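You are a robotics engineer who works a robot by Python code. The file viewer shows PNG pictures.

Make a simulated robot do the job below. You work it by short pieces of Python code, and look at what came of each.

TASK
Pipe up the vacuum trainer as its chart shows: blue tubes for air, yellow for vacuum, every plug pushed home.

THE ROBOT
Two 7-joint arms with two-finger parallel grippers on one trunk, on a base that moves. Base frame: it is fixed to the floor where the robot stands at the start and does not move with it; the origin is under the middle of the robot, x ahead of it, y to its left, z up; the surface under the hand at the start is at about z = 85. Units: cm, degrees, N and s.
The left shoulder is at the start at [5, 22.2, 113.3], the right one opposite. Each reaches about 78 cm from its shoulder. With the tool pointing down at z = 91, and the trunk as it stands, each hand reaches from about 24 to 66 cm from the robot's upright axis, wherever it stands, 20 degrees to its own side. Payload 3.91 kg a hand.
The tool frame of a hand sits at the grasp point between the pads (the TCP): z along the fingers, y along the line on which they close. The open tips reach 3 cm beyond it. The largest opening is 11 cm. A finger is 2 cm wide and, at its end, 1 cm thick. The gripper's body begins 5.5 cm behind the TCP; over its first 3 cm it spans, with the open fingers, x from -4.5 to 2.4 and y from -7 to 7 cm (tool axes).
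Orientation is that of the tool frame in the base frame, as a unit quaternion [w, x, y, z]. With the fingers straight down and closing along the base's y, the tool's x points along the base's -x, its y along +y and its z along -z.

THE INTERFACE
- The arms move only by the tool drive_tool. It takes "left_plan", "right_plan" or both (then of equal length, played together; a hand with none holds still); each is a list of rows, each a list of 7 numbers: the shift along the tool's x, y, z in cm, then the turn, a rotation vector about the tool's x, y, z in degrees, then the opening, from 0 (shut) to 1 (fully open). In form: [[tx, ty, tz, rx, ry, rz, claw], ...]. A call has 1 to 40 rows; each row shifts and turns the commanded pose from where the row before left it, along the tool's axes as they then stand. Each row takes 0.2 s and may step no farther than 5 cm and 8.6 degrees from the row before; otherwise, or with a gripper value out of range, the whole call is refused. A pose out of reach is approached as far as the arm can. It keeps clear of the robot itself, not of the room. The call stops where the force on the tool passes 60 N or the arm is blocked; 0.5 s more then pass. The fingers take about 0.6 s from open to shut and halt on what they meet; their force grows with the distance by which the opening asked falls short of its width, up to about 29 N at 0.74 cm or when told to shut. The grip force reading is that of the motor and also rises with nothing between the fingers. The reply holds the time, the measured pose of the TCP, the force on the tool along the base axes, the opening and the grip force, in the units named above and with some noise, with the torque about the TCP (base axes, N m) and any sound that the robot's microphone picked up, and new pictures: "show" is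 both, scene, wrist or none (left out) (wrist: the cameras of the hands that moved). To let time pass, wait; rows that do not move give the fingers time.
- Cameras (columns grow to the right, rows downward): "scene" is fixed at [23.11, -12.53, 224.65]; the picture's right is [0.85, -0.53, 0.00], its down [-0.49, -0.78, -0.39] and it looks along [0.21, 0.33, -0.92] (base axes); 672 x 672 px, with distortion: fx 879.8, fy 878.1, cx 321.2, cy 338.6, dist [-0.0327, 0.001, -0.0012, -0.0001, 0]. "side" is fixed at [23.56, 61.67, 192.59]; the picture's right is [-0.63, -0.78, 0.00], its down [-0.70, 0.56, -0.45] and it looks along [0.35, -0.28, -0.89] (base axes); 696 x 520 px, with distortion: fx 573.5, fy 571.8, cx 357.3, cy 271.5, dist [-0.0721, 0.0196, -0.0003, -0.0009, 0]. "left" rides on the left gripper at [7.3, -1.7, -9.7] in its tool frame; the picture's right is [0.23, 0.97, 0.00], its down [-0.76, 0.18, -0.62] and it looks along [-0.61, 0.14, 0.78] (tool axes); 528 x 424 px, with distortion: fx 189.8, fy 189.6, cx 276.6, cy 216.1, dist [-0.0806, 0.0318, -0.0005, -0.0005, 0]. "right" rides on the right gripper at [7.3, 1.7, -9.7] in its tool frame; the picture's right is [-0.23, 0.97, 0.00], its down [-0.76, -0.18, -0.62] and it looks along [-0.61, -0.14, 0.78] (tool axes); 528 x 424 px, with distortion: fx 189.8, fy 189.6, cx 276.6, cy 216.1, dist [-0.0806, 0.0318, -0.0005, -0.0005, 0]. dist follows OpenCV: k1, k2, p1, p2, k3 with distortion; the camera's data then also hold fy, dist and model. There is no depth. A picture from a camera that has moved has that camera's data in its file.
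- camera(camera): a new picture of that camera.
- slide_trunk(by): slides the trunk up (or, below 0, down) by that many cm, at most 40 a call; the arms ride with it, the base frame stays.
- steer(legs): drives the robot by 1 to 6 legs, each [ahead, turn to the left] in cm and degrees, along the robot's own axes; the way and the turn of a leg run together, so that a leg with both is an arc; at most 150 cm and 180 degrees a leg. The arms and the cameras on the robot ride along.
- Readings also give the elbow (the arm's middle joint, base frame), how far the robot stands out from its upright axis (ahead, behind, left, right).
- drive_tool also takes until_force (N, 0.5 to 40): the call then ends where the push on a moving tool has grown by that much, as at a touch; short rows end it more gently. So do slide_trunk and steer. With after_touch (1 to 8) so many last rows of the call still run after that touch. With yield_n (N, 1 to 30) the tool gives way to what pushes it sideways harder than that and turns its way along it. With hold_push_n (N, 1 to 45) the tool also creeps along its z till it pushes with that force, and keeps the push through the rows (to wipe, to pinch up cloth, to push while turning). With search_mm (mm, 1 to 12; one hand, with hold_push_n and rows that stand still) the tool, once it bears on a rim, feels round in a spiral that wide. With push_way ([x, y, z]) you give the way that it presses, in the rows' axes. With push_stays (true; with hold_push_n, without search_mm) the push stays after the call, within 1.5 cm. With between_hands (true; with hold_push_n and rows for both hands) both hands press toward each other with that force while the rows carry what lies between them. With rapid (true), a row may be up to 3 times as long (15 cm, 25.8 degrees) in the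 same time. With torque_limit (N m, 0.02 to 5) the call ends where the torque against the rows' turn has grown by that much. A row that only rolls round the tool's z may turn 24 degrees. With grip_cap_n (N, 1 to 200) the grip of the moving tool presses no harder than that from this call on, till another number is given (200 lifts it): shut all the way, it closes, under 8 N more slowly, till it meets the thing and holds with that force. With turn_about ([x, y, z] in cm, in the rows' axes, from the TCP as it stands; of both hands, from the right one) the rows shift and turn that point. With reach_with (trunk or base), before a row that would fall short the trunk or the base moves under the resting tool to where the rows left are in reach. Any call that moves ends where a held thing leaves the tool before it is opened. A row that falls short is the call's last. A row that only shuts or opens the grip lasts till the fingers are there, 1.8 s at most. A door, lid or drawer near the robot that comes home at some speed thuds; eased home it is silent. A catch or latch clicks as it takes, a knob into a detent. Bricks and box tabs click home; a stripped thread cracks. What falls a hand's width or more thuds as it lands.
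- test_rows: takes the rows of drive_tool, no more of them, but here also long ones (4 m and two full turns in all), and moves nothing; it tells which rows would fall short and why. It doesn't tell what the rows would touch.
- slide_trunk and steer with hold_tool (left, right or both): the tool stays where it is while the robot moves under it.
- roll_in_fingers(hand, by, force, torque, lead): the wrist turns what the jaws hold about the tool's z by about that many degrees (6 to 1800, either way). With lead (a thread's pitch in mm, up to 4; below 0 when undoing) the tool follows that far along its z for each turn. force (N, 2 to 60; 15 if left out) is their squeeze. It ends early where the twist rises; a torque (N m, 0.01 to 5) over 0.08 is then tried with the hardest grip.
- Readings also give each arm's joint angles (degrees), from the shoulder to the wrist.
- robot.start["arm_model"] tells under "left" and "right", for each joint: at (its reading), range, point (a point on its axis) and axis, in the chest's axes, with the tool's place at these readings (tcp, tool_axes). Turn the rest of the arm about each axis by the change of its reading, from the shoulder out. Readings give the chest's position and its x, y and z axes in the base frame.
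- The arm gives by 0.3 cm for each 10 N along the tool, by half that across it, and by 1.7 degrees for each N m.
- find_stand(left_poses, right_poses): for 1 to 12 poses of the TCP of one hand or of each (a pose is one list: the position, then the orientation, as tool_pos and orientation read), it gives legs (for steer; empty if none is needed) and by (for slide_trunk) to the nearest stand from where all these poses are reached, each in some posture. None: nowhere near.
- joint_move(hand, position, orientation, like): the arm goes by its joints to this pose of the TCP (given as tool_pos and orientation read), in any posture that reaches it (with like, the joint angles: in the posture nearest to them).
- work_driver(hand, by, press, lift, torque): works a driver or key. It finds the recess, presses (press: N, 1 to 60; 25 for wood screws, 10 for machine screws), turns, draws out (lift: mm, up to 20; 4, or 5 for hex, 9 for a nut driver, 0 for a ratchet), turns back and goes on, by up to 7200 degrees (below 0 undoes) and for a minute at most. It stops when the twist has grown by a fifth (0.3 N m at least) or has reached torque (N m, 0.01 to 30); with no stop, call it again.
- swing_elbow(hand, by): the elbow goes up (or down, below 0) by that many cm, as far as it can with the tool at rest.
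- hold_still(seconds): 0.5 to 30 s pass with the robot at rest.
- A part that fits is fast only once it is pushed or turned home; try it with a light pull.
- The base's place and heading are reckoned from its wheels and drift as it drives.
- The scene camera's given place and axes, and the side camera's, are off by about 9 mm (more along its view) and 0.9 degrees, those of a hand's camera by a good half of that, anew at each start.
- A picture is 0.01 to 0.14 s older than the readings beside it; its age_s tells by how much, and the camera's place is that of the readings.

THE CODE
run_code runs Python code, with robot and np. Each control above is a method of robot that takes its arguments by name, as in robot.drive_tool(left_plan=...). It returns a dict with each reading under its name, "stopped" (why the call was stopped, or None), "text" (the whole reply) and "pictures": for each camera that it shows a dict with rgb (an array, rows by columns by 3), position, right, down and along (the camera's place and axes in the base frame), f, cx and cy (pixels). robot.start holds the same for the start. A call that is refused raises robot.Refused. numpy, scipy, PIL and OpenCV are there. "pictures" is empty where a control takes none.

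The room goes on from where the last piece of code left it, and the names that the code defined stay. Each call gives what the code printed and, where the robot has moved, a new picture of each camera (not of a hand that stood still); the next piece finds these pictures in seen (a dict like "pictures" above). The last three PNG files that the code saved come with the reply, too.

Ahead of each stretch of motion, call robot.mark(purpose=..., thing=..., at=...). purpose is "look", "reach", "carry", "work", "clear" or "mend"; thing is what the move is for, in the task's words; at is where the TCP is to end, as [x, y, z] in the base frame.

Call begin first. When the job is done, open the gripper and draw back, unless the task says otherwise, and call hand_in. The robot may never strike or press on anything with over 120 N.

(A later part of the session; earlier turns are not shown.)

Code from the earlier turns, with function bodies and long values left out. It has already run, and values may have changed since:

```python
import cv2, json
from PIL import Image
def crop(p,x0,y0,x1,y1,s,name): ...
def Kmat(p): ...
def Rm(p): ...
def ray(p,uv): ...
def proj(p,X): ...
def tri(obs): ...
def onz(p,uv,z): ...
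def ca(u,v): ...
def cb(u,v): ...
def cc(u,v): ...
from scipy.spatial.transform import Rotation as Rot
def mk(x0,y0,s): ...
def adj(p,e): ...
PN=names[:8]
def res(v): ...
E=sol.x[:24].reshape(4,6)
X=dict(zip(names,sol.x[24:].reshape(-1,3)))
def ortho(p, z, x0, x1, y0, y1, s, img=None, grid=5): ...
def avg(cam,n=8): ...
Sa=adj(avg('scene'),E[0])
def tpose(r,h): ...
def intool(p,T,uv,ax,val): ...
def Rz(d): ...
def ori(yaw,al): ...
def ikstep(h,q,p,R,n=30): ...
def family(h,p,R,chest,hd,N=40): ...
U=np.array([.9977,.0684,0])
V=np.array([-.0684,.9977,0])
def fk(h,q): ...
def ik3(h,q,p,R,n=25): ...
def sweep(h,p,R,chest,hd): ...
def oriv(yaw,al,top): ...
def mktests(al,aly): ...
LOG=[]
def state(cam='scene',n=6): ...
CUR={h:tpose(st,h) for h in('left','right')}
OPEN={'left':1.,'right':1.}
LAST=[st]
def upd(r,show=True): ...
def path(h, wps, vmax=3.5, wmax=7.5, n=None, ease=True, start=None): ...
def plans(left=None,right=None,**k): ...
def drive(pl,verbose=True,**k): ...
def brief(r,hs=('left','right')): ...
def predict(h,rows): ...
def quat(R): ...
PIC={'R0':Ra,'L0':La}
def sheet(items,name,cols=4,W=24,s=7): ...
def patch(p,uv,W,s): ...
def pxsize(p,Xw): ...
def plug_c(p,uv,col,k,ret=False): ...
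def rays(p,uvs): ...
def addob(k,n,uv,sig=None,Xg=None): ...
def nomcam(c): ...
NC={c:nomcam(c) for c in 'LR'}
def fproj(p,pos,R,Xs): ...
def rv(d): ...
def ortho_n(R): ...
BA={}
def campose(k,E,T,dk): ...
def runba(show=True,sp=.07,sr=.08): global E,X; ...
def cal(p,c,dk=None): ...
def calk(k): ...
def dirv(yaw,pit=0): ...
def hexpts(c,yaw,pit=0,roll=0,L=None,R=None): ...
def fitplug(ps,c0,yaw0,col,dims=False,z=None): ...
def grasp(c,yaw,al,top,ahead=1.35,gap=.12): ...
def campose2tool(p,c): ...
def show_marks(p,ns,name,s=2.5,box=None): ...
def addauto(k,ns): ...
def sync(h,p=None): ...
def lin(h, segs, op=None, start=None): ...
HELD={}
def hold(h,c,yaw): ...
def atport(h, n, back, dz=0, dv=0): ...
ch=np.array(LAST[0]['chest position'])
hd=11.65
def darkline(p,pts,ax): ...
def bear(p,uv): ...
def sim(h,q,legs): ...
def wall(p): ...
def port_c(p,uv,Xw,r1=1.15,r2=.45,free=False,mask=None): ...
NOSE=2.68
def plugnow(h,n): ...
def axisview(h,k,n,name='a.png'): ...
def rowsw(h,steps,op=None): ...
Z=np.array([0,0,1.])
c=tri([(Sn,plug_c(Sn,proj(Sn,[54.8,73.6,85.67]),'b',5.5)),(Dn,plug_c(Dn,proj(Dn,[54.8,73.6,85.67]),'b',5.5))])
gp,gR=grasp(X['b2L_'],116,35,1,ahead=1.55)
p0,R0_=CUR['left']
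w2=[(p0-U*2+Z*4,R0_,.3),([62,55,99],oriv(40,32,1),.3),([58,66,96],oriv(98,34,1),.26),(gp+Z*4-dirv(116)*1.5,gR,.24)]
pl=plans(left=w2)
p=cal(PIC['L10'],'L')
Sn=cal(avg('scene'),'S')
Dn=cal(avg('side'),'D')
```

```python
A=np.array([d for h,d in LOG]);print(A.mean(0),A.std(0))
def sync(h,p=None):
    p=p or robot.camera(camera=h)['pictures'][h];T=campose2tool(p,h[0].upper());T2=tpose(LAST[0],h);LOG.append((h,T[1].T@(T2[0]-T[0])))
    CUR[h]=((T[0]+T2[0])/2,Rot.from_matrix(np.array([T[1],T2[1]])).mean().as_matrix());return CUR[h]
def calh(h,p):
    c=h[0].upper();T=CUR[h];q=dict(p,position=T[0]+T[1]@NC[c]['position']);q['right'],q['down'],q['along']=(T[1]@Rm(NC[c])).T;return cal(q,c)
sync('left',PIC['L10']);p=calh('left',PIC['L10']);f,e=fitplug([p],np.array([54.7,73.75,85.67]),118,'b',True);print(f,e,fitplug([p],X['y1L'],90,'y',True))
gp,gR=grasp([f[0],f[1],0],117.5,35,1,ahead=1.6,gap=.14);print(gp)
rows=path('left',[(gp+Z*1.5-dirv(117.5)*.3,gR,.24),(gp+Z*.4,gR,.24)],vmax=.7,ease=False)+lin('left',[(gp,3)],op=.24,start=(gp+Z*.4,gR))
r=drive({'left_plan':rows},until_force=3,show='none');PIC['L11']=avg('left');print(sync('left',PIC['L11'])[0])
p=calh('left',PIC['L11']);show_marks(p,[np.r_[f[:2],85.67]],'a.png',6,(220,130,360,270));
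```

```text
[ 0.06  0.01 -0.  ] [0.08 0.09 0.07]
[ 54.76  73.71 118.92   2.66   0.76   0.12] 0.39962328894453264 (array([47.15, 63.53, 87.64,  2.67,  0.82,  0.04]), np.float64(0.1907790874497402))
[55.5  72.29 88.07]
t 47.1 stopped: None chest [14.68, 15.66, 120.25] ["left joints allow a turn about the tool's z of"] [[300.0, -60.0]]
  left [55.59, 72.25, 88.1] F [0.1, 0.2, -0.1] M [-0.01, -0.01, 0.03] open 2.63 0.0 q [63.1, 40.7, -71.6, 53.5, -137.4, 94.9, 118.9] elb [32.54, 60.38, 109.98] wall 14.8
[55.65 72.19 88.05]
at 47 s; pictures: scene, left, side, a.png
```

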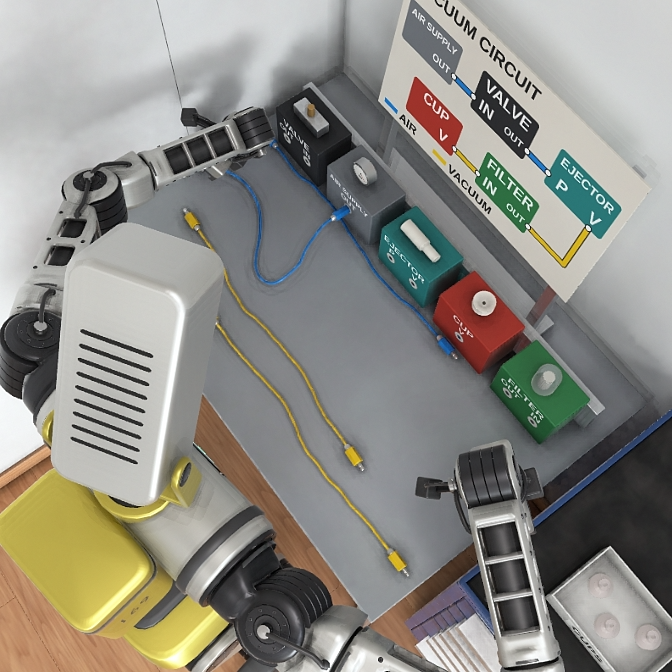

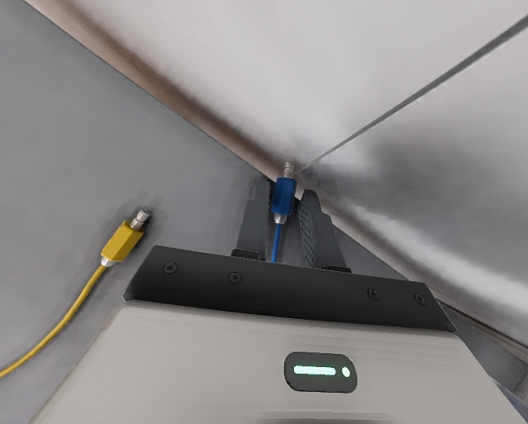

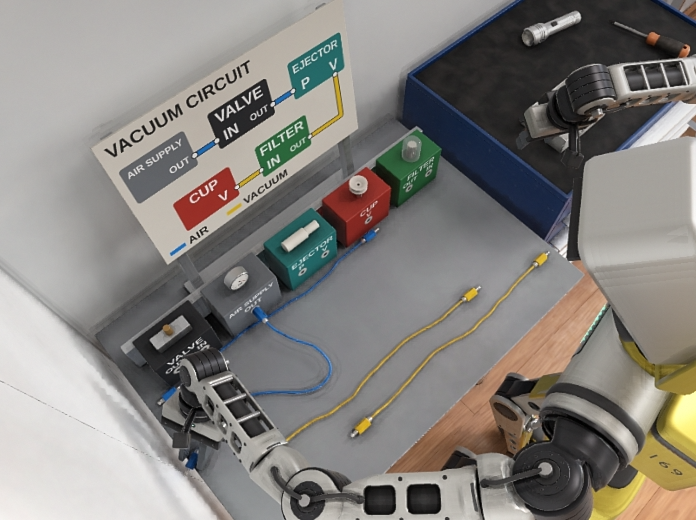

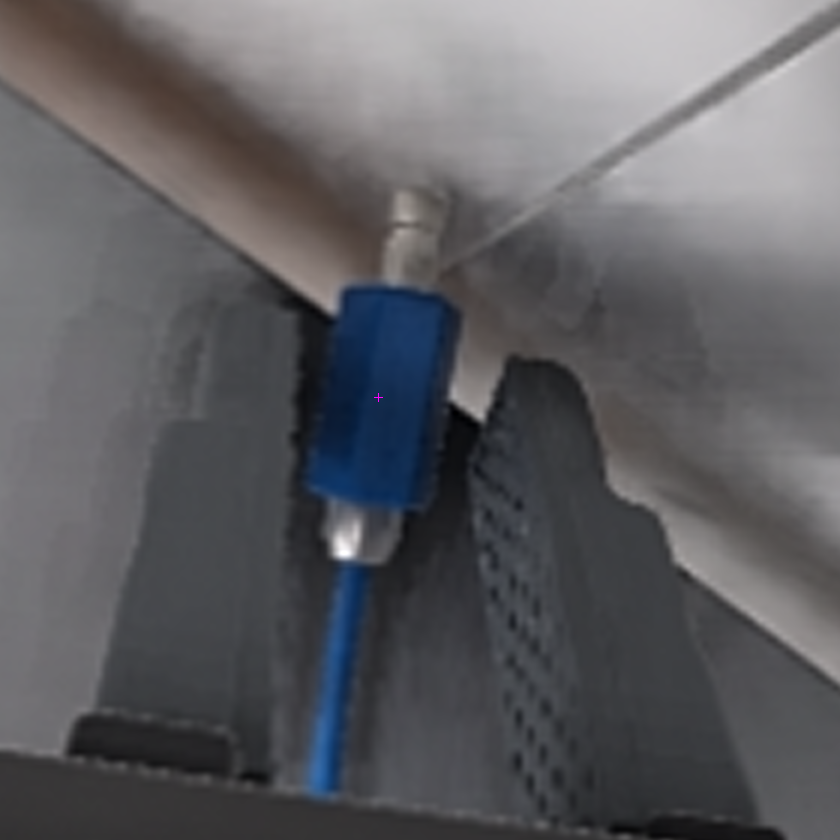

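```python
p=calh('left',PIC['L11']);f,e=fitplug([p],np.r_[f[:2],85.67],118,'b');print(f,e)
side=(np.r_[f[:2],0]-CUR['left'][0])@dirv(117.5+90);print('off centre',side)
r=drive({'left_plan':rowsw('left',[np.r_[dirv(207.5)*side,.2],[0,0,0,0],[0,0,0,0]])},show='none');PIC['L12']=avg('left');print(sync('left',PIC['L12'])[0])
hold('left',np.r_[f[:2],85.67],117.5)
def inhand(h,k,name='a.png',s=10):
    c=h[0].upper();e=E['SDRL'.index(c)];R=Rm(NC[c]);q=dict(PIC[k],position=NC[c]['position']+R@e[:3]);q['right'],q['down'],q['along']=(R@rv(e[3:])).T
    ct,d=HELD[h];y=np.array([0,1.,0]);u=np.cross(d,y);uv=proj(q,ct+d*.7).round().astype(int);box=(uv[0]-35,uv[1]-40,uv[0]+35,uv[1]+45)
    im=show_marks(q,[],None,s,box).copy();a=np.linspace(0,2*np.pi,25)[:,None]
    for l,rad in[(NOSE,.38),(1.35,.8),(-1.35,.8),(-2.15,.42)]:
        pts=(proj(q,ct+d*l+rad*(np.cos(a)*y+np.sin(a)*u))+.5-box[:2])*s;cv2.polylines(im,[pts.round().astype(np.int32)],False,(255,0,255),1)
    if name: Image.fromarray(im).save(name)
    return im
inhand('left','L12');
pp,pR_=atport('left','VIN',5.8,.3);p0,R0_=CUR['left']
w3=[(p0+[.8,-2,3],R0_,0),([58,65,96],oriv(75,35,1),0),([60,60.5,95],oriv(25,35,1),0),(pp,pR_,0)]
sim('left',LAST[0]['left_joint angles'],[('to',w3)])
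```

```text
[ 54.82  73.69 117.96  -0.18] 0.5290777650682795
off centre 0.047758328138434725
t 48.3 stopped: None chest [14.68, 15.66, 120.25] ['left_mean force', 'right_mean force', "left joints allow a turn about the tool's z of"] [[-0.35, -0.1, -0.08], [0.06, 0.11, -0.52], [300.0, -60.0]]
  left [55.54, 72.14, 88.02] F [0.8, 0.3, -0.4] M [-0.03, 0.0, 0.0] open 1.57 29.1 q [63.2, 40.7, -71.6, 53.6, -137.4, 95.0, 118.9] elb [32.54, 60.38, 109.98] wall 14.8
[55.63 72.13 88.11]
held [0.04 0.   3.01] [0.82 0.   0.57] 35.05950067064457
    to [  64.   63.  -79.   92. -119.   47.   29.] [ 24.  66. 114.] min wall,z,margin [  8.2 110.4  13.7]
at 48 s; pictures: scene, left, side, a.png
```

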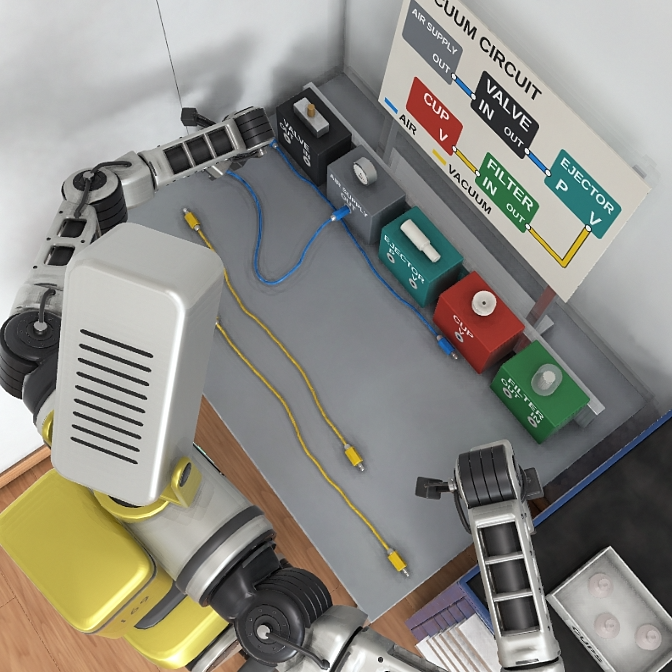

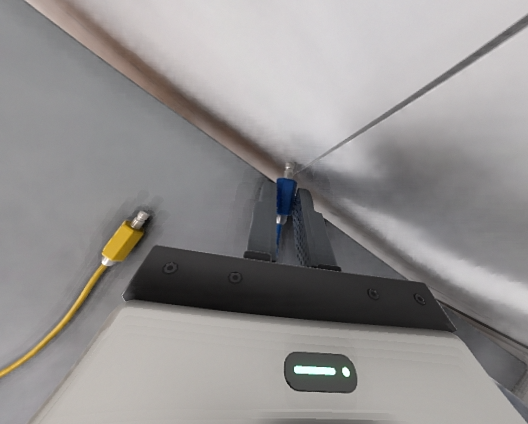

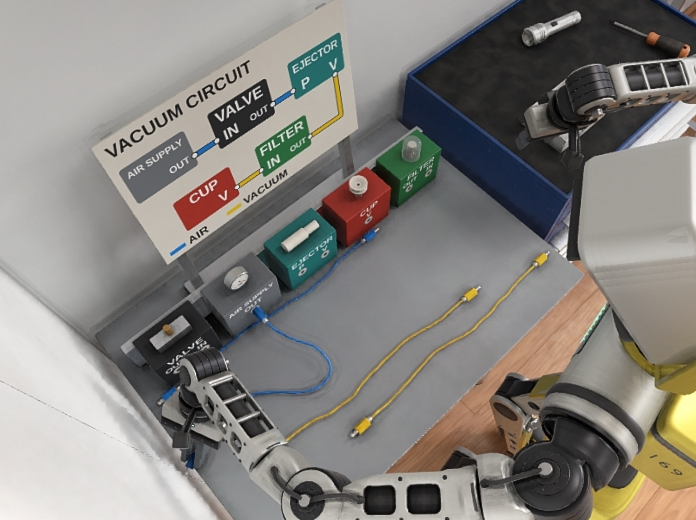

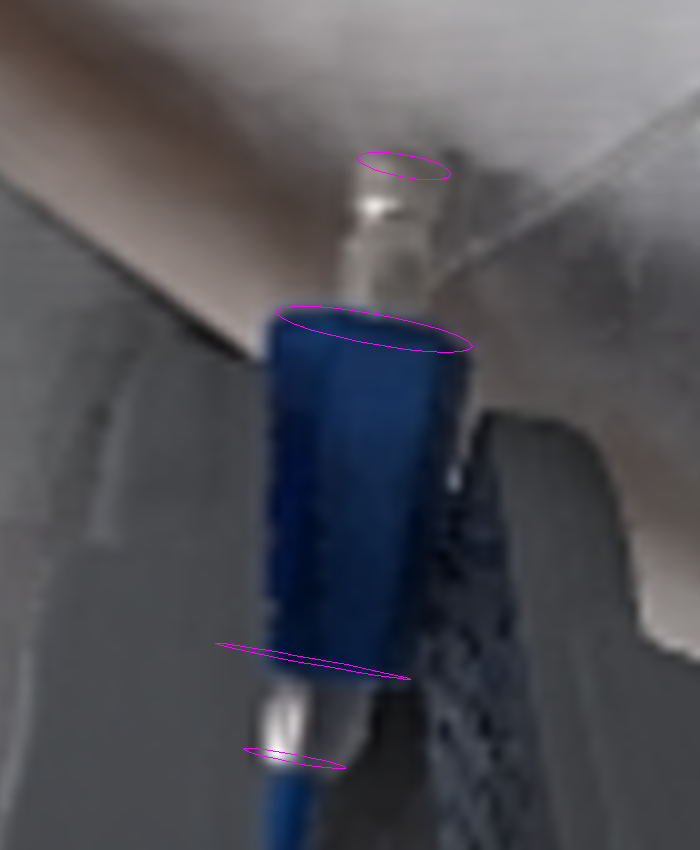

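```python
pp,pR_=atport('left','VIN',5.3,.3)
w3=[(p0+[1,-2,3],R0_,0),([59.5,65,94],oriv(78,35,1),0),([62,60.5,93.5],oriv(30,35,1),0),(pp,pR_,0)]
for a in sweep('left',*CUR['left'],np.array(LAST[0]['chest position']),hd)[1:4]:
    print(a[1].round(),a[2].round(1));sim('left',a[1],[('to',w3)])
```

```text
[  52.   36.  -45.   54. -158.  100.  110.] [ 32.1  58.4 106.1]
    to [  46.   58.  -53.   91. -124.   56.   21.] [ 23.  65. 109.] min wall,z,margin [  9.8 106.3   5.7]
[  58.   39.  -60.   54. -146.   98.  116.] [ 32.2  59.7 108.3]
    to [  57.   61.  -68.   91. -120.   50.   26.] [ 24.  66. 112.] min wall,z,margin [  9.  108.6  11.4]
[  65.   41.  -75.   54. -135.   94.  120.] [ 32.6  60.5 110.5]
    to [  68.   62.  -83.   91. -117.   45.   29.] [ 24.  66. 115.] min wall,z,margin [  8.6 110.9  15.4]
at 48 s; pictures: none, as the robot has not moved
```

```python
robot.mark(purpose='carry',thing='blue tube plug to VALVE IN',at=pp.tolist())
wa=[(p0+[1,-2,3],R0_,0),([60.5,63,93.5],oriv(62,35,1),0)]
sim('left',LAST[0]['left_joint angles'],[('a',wa)])
r=drive(plans(left=wa,vmax=2.5),show='none')
r=robot.swing_elbow(hand='left',by=-8);upd(r,False);brief(r,['left']);sync('left')
wb=[([62.3,60.5,93],oriv(28,35,1),0),(pp,pR_,0)];sim('left',r['left_joint angles'],[('b',wb)])
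```

```text
a [  66.   52.  -77.   90. -140.   84.   91.] [ 29.  64. 113.] min wall,z,margin [ 11.2 110.4  14.5]
t 51.1 stopped: None chest [14.69, 15.66, 120.25] ["left joints allow a turn about the tool's z of"] [[280.0, -100.0]]
  left [60.68, 63.17, 93.48] F [0.1, 1.0, -0.8] M [-0.02, 0.0, 0.0] open 1.57 28.6 q [65.5, 51.4, -75.6, 88.7, -139.7, 83.6, 90.5] elb [28.75, 63.31, 112.28] wall 11.7
t 52.5 stopped: None chest [14.58, 15.7, 120.49] [] []
  left [60.47, 63.19, 93.46] F [-0.4, 0.0, -0.8] M [0.02, 0.0, 0.0] open 1.57 29.3 q [43.0, 41.7, -40.4, 88.8, -158.4, 92.9, 75.0] elb [27.92, 60.28, 104.65] wall 14.7
    b [  40.   54.  -42.   91. -127.   60.   18.] [ 23.  64. 107.] min wall,z,margin [ 10.8 104.7   6.2]
at 53 s; pictures: scene, left, side
```

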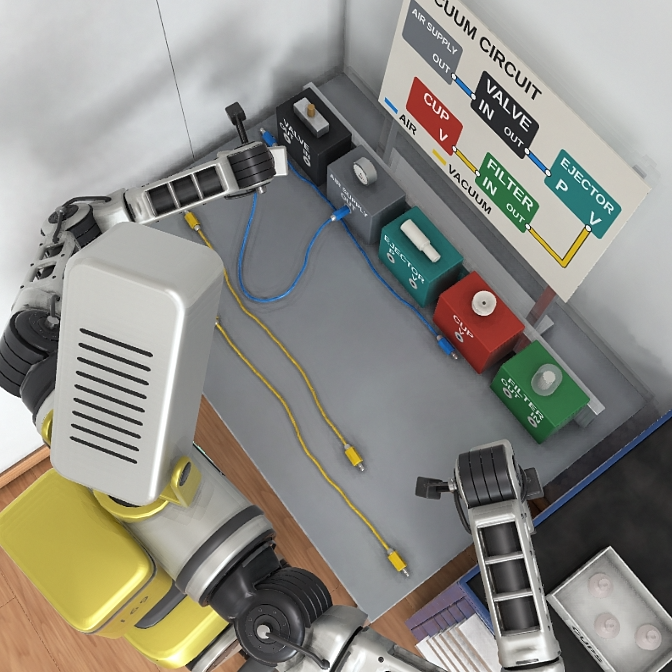

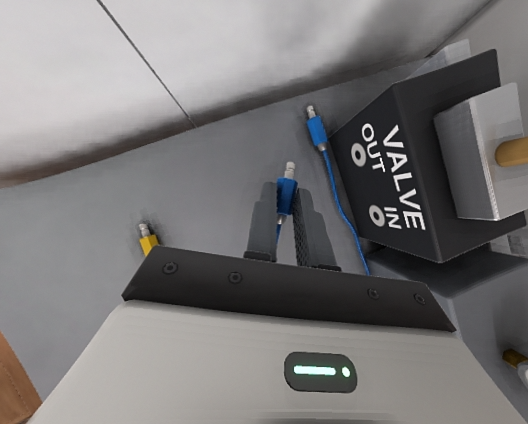

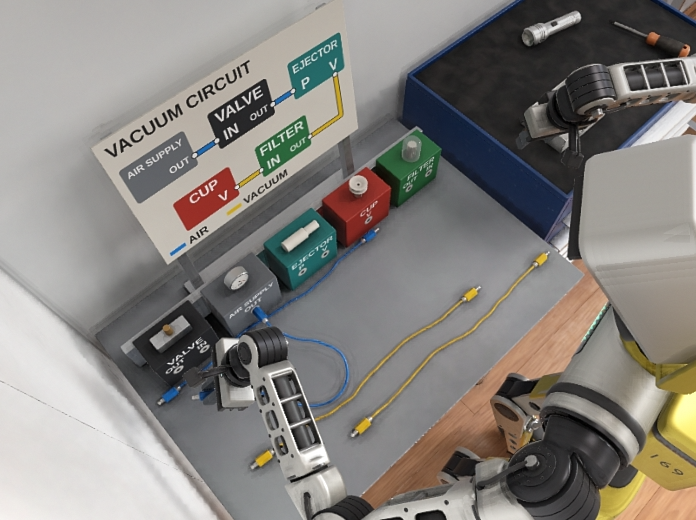

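```python
def synced(h,k):
    # store picture with the averaged tool pose
    p=avg(h);sync(h,p);c=h[0].upper();T=CUR[h];q=dict(p,position=T[0]+T[1]@NC[c]['position']);q['right'],q['down'],q['along']=(T[1]@Rm(NC[c])).T;PIC[k]=q;return q
synced('left','L13');addauto('L13',['VOUT','VIN','b1L']);runba(False);print({n:X[n] for n in PN},E[3],BA['L13'])
inhand('left','L13')
tp,tR=atport('left','VIN',NOSE+.6)
pl=plans(left=[([62.3,60.5,93],oriv(25,35,1),0),(*atport('left','VIN',4.8,.15),0)],vmax=2)
pl['left_plan']+=path('left',[(tp,tR,0)],vmax=.6,start=atport('left','VIN',4.8,.15),ease=False)+[[0,0,0,0,0,0,0]]
r=drive(pl,show='none');synced('left','L14');plugnow('left','VIN');axisview('left','L14','VIN','b.png');
```

```text
L13 VOUT [-0.41 -0.99] 29.5; L13 VIN [-0.29 -0.91] 29.8; L13 b1L [-0.22 -1.19] 0; 
{'VOUT': array([69.27, 66.38, 89.64]), 'VIN': array([69.59, 60.36, 89.64]), 'SOUT': array([70.2 , 48.33, 89.64]), 'EP': array([70.82, 36.29, 89.64]), 'EV': array([71.13, 30.28, 89.64]), 'CV': array([71.75, 18.24, 89.64]), 'FOUT': array([72.36,  6.19, 89.64]), 'FIN': array([72.68,  0.19, 89.64])} [-0.46 -0.49 -0.65 -0.09 -0.41  0.23] [ 0.   -0.03 -0.   -0.01  0.   -0.01]
t 55.7 stopped: None chest [14.65, 15.66, 120.38] ["left joints allow a turn about the tool's z of"] [[200.0, -190.0]]
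  left [64.45, 59.77, 92.35] F [0.8, 0.8, -0.7] M [0.0, 0.0, -0.02] open 1.57 29.6 q [44.2, 51.4, -46.0, 85.9, -126.6, 59.0, 16.8] elb [24.85, 63.38, 107.13] wall 11.4
  VIN nose: depth -0.69 left -0.28 up 0.20 | yaw -0.1 pitch 0.0
at 56 s; pictures: scene, left, side, a.png, b.png
```

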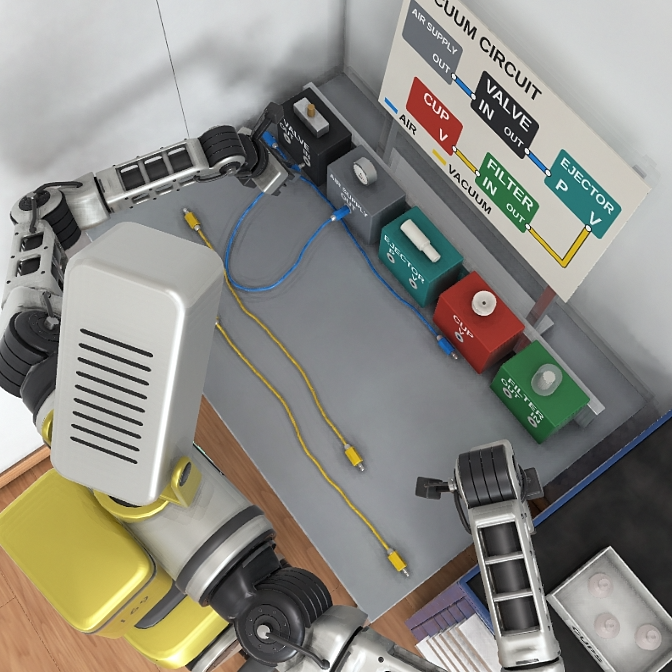

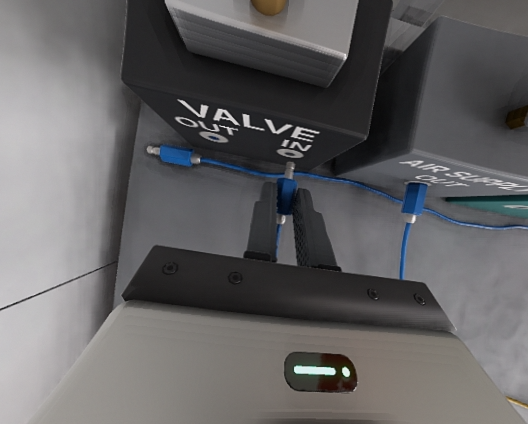

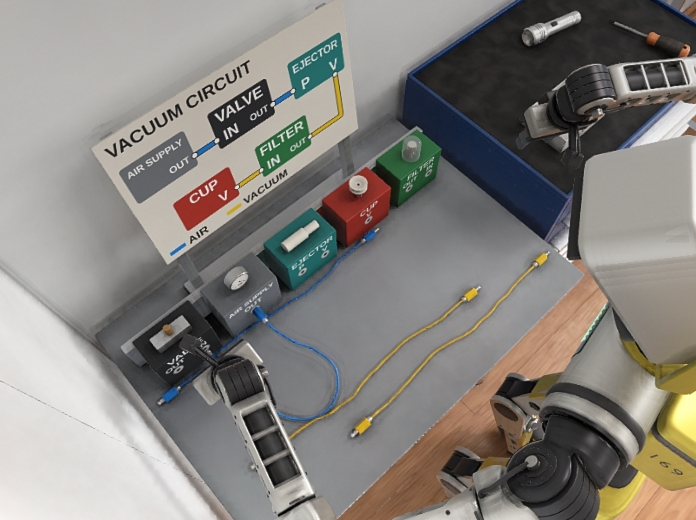

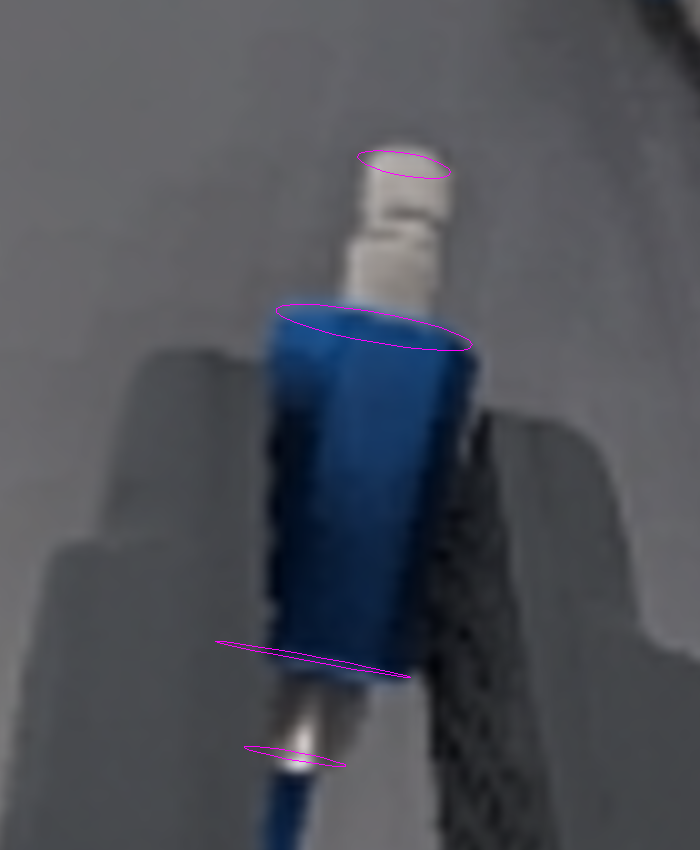

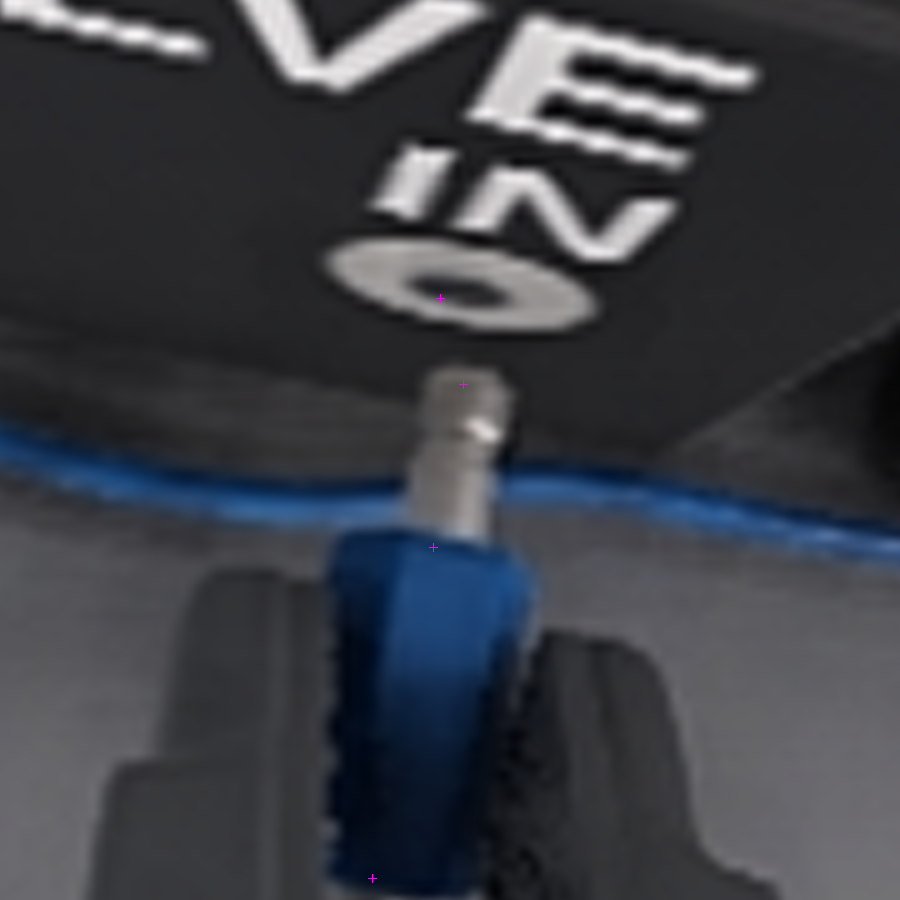

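```python
robot.mark(purpose='work',thing='blue tube plug in VALVE IN',at=atport('left','VIN',1.3)[0].tolist())
r=drive({'left_plan':rowsw('left',[U*.1+V*.16-Z*.16]+[U*.15]*14)},until_force=6,show='none');sync('left');e=plugnow('left','VIN')
if e[0]>.5:
    r=drive({'left_plan':rowsw('left',[U*.12]*12)},until_force=24,show='none');sync('left');e=plugnow('left','VIN')
```

```text
t 57.8 stopped: stopped in row 8 (left hand): the force on the tool changed by as much as was asked; the commanded pose now lies on the row's line, as far along as the tool got chest [14.63, 15.65, 120.39] ["left joints allow a turn about the tool's z of", 'stopped in row 8 (left hand)'] [[200.0, -190.0], "the force on the tool changed by as much as was asked; the commanded pose now lies on the row's line, as far along as the tool got"]
  left [65.25, 60.05, 92.06] F [-1.1, -0.2, 1.1] M [0.01, -0.06, 0.0] open 1.57 28.9 q [45.1, 50.1, -46.2, 83.5, -126.4, 58.6, 15.4] elb [25.39, 62.87, 107.29] wall 12.0
  VIN nose: depth 0.09 left -0.06 up -0.02 | yaw 0.0 pitch 0.1
at 58 s; pictures: scene, left, side
```

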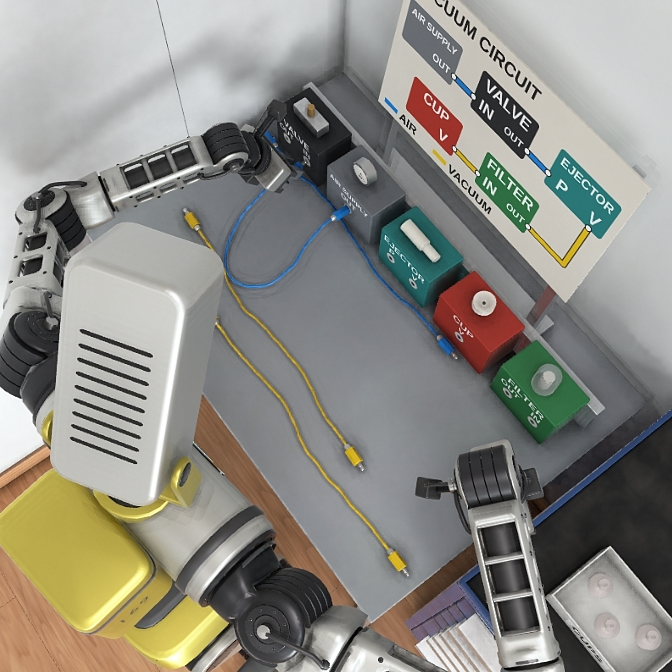

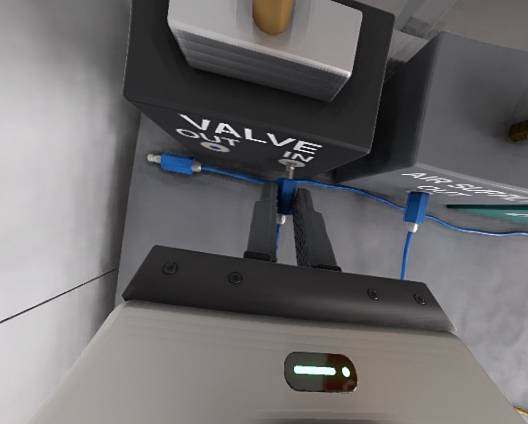

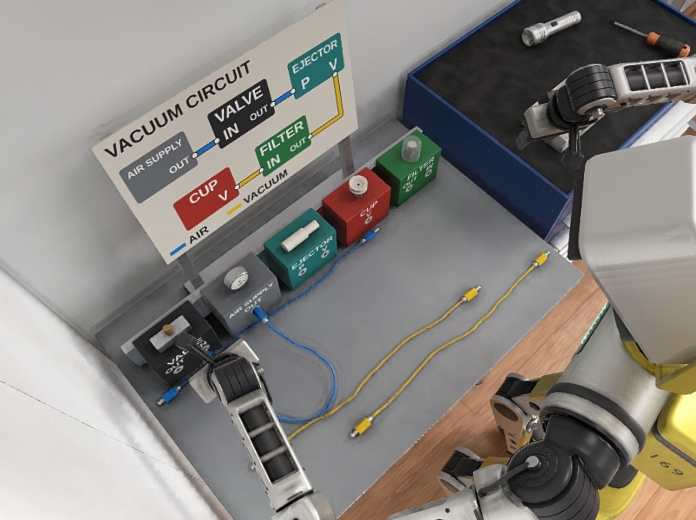

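```python
synced('left','L15');p=cal(PIC['L15'],'L')
def faceview(p,n,name='a.png',s=200,half=2.0):
    ys=np.arange(half,-half,-1/s);G=(X[n]+ys[None,:,None]*V+ys[:,None,None]*Z).reshape(-1,3)
    uv=fproj(p,np.array(p['position']),Rm(p),G).reshape(len(ys),len(ys),2).astype(np.float32);o=cv2.remap(p['rgb'],uv[...,0],uv[...,1],cv2.INTER_CUBIC).copy()
    c=len(ys)//2
    for a in np.arange(-1.5,1.6,.5):
        for b in np.arange(-1.5,1.6,.5): cv2.drawMarker(o,(int(c+a*s),int(c+b*s)),(255,0,255),0,12 if a==b==0 else 5,1)
    if name: Image.fromarray(o).save(name)
    return o
Image.fromarray(np.hstack([faceview(cal(PIC['L14'],'L'),'VIN',None,160),faceview(p,'VIN',None,160)])).save('a.png');axisview('left','L15','VIN','b.png');
```

```text
at 58 s; pictures: a.png, b.png
```

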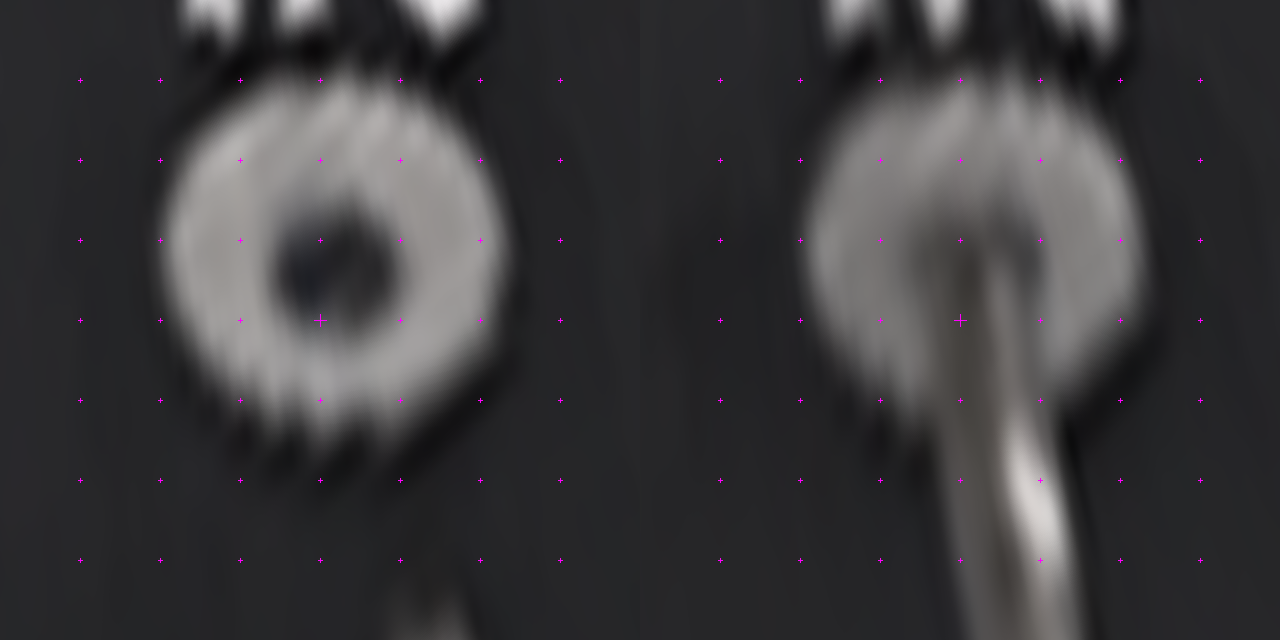

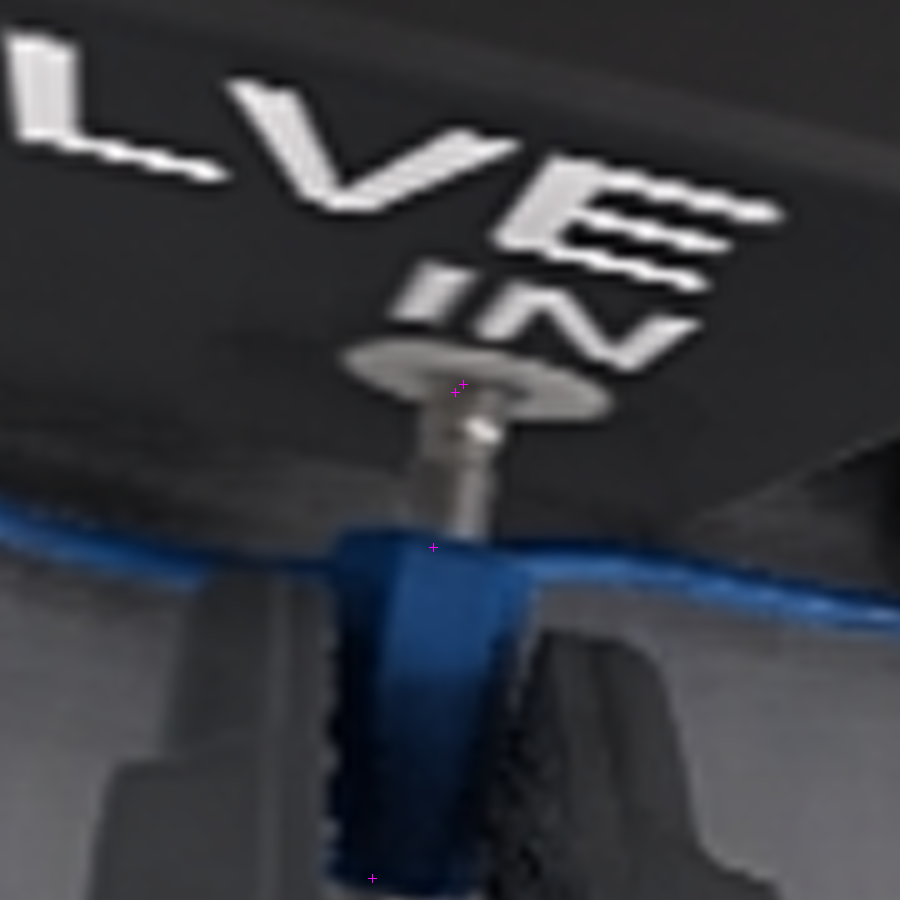

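```python
way=(CUR['left'][1].T@U).tolist()
r=drive({'left_plan':[[0,0,0,0,0,0,0]]*3},hold_push_n=22,search_mm=3,push_way=way,show='none');sync('left');e=plugnow('left','VIN')
```

```text
t 62.3 stopped: stopped in row 3 (left hand): it sank and bears again, or is held from two sides; the commanded pose is now the measured one chest [14.6, 15.64, 120.38] ['left_mean force', 'right_mean force', "left joints allow a turn about the tool's z of", 'the left tool went since the first touch', 'heard', 'stopped in row 3 (left hand)'] [[-8.26, -0.95, 2.23], [0.02, -0.02, 0.06], [190.0, -190.0], [1.52, 0.01, 0.23], 'snap', 'it sank and bears again, or is held from two sides; the commanded pose is now the measured one']
  left [66.76, 60.04, 92.39] F [-4.5, -0.4, 1.1] M [0.01, 0.04, -0.04] open 1.57 28.9 q [50.4, 45.7, -47.5, 76.2, -124.4, 64.1, 11.8] elb [28.39, 61.72, 107.64] wall 13.3
  VIN nose: depth 1.41 left -0.10 up -0.07 | yaw -0.0 pitch -4.4
at 62 s; pictures: scene, left, side
```

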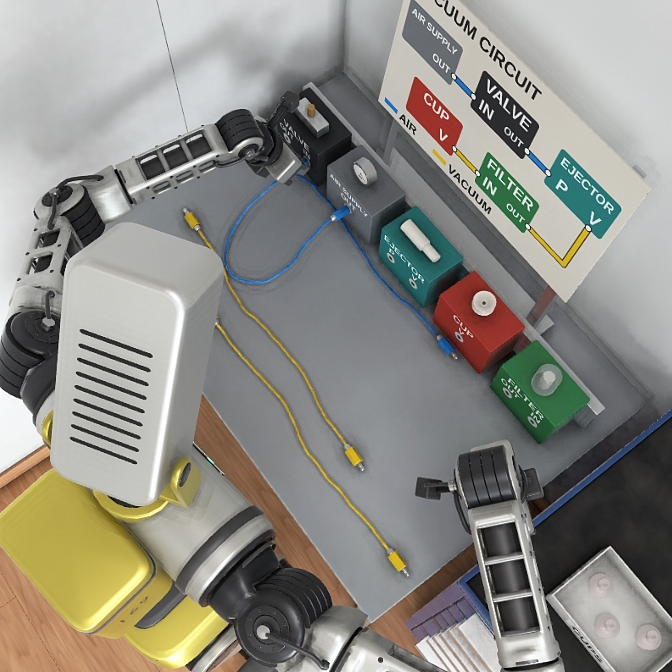

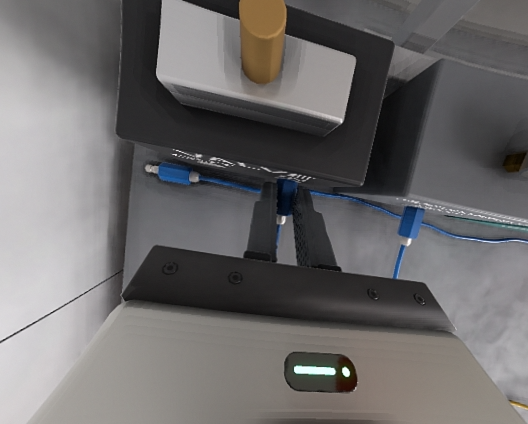

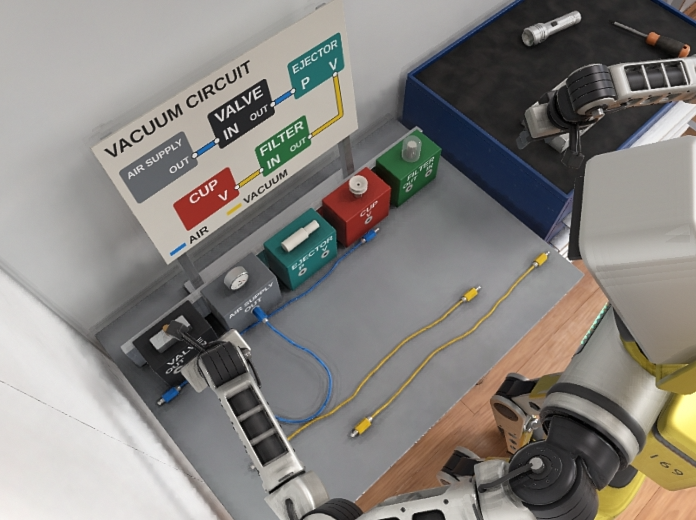

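```python
r=drive({'left_plan':rowsw('left',[-U*.15,-U*.12,-U*.08,U*0,U*0,U*0])},show='none');sync('left');plugnow('left','VIN')
# tube b1 path from the hand picture L7 and fixed cameras
def tubepath(p,ys,xr=(64,73),z=85.15):
    out=[]
    for y in ys:
        xs=np.arange(xr[0],xr[1],.02);G=np.c_[xs,np.full_like(xs,y),np.full_like(xs,z)];uv=fproj(p,np.array(p['position']),Rm(p),G).astype(np.float32)
        c=cv2.remap(p['rgb'].astype(np.float32),uv[None,:,0],uv[None,:,1],cv2.INTER_CUBIC)[0];m=np.clip((c[:,2]-(c[:,0]+c[:,1])/2)/(c.sum(1)+10)-.12,0,None)*(c[:,2]>c[:,1]*1.15)
        if m.sum()>0: x=(xs*m).sum()/m.sum();out.append((y,x,(X['EP']-[x,y,0])@U,(m>m.max()/2).sum()*.02))
    return np.array(out)
Sn=cal(avg('scene'),'S');Dn=cal(avg('side'),'D');ys=np.arange(24,47,1.5)
for p in (calk('L7'),Sn,Dn): print(tubepath(p,ys)[:,[0,2,3]].T)
Image.fromarray(ortho(Sn,85.15,36,78,8,76,18)).save('a.png')
```

```text
t 63.6 stopped: None chest [14.69, 15.66, 120.38] ['left_mean force', 'right_mean force', "left joints allow a turn about the tool's z of"] [[4.22, -0.17, 0.95], [-0.27, -0.29, -0.16], [190.0, -190.0]]
  left [66.74, 60.05, 92.36] F [5.6, -0.2, 0.8] M [0.01, -0.16, 0.02] open 1.57 28.6 q [50.0, 46.0, -47.3, 76.7, -124.2, 63.5, 11.8] elb [28.2, 61.98, 107.16] wall 13.0
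  VIN nose: depth 1.43 left -0.12 up -0.10 | yaw -0.1 pitch -4.0
[[24.   25.5  27.   28.5  30.   31.5  33.   34.5  36.   37.5  39.   40.5  42.   43.5  45.   46.5 ]
 [ 1.06  1.06  1.08  1.16  1.59  1.89  2.01  2.05  2.16  2.16  1.96  1.63  1.44  1.4   1.2   4.6 ]
 [ 0.2   0.22  0.2   0.16  0.18  0.16  0.2   0.16  0.2   0.36  0.38  0.36  0.34  0.36  0.36  1.38]]
[[24.   25.5  27.   28.5  30.   31.5  33.   34.5  36.   37.5  39.   40.5  42.   43.5  45.   46.5 ]
 [ 1.12  1.09  1.11  1.29  1.7   1.98  2.06  2.13  2.22  2.18  1.95  1.65  1.45  1.4   1.19  1.09]
 [ 0.42  0.42  0.38  0.38  0.38  0.36  0.3   0.32  0.38  0.38  0.3   0.34  0.32  0.36  0.32  0.4 ]]
[[24.   25.5  27.   28.5  30.   31.5  33.   34.5  36.   37.5  39.   40.5  42.   43.5  45.   46.5 ]
 [ 1.07  1.04  1.1   1.21  1.65  1.97  2.04  2.09  2.18  2.17  1.95  1.65  1.45  1.38  1.19  1.01]
 [ 0.44  0.3   0.4   0.36  0.28  0.38  0.34  0.34  0.4   0.36  0.36  0.36  0.38  0.38  0.38  0.5 ]]
at 64 s; pictures: scene, side, a.png
```

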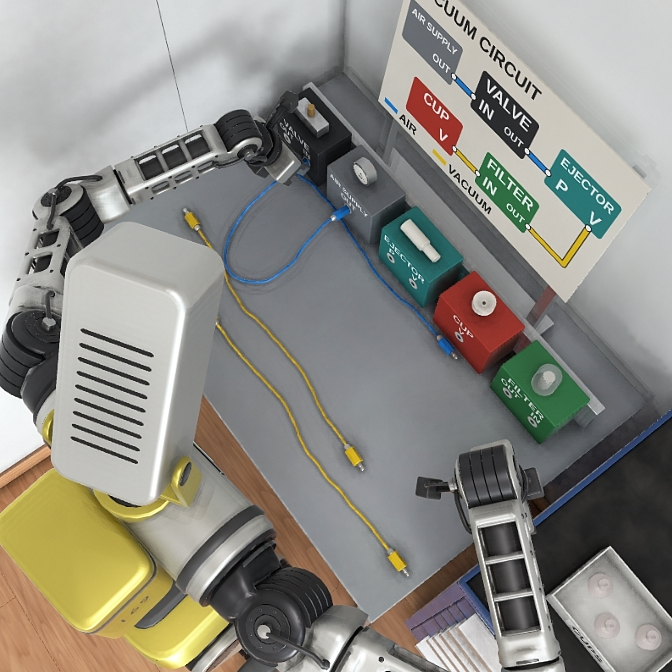

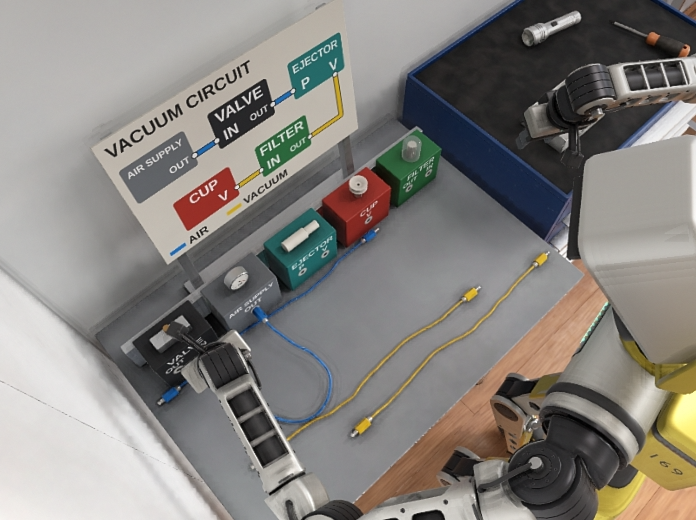

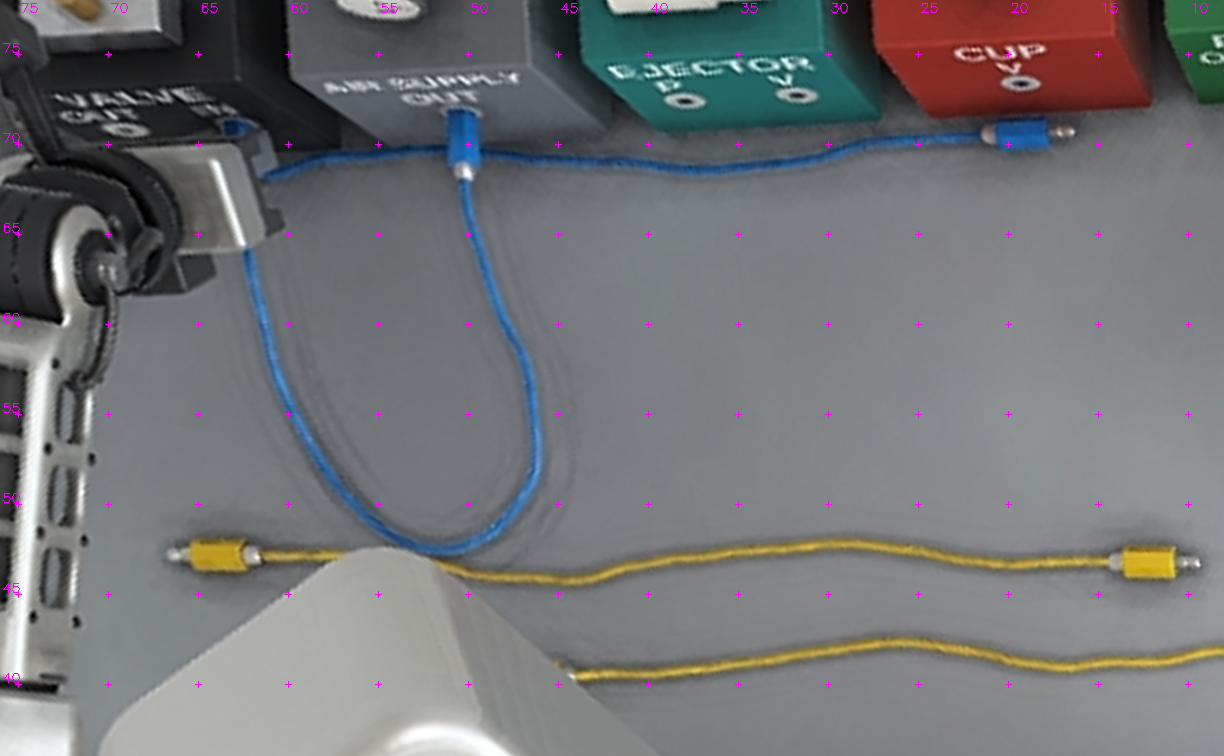

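```python
def toolcam(k):
    c=k[0];e=E['SDRL'.index(c)];R=Rm(NC[c]);q=dict(PIC[k],position=NC[c]['position']+R@e[:3]);q['right'],q['down'],q['along']=(R@rv(e[3:])).T;return q
def toolplane(k,x,s=55,name=None):
    q=toolcam(k);ys=np.arange(-9,9,1/s);zs=np.arange(4,-7,-1/s);G=np.stack([np.full((len(zs),len(ys)),x),*np.meshgrid(ys,zs)],-1).reshape(-1,3)
    uv=fproj(q,q['position'],Rm(q),G).reshape(len(zs),len(ys),2).astype(np.float32);o=cv2.remap(q['rgb'],uv[...,0],uv[...,1],cv2.INTER_CUBIC).copy()
    for y in range(-8,9):
        for z in range(-6,4): cv2.drawMarker(o,(int((y+9)*s),int((4-z)*s)),(255,0,255),0,6,1)
        cv2.putText(o,str(y),(int((y+9)*s),12),0,.45,(255,0,255),1)
    for z in range(-6,4): cv2.putText(o,str(z),(0,int((4-z)*s)),0,.45,(255,0,255),1)
    return o
Image.fromarray(np.vstack([toolplane('L1',1.,65),toolplane('L7',1.,65)])).save('a.png')
crop(Sa,150,330,220,430,9,'b.png');crop(PIC['S1'],250,330,375,445,8,'c.png')
```

```text
at 64 s; pictures: a.png, b.png, c.png
```

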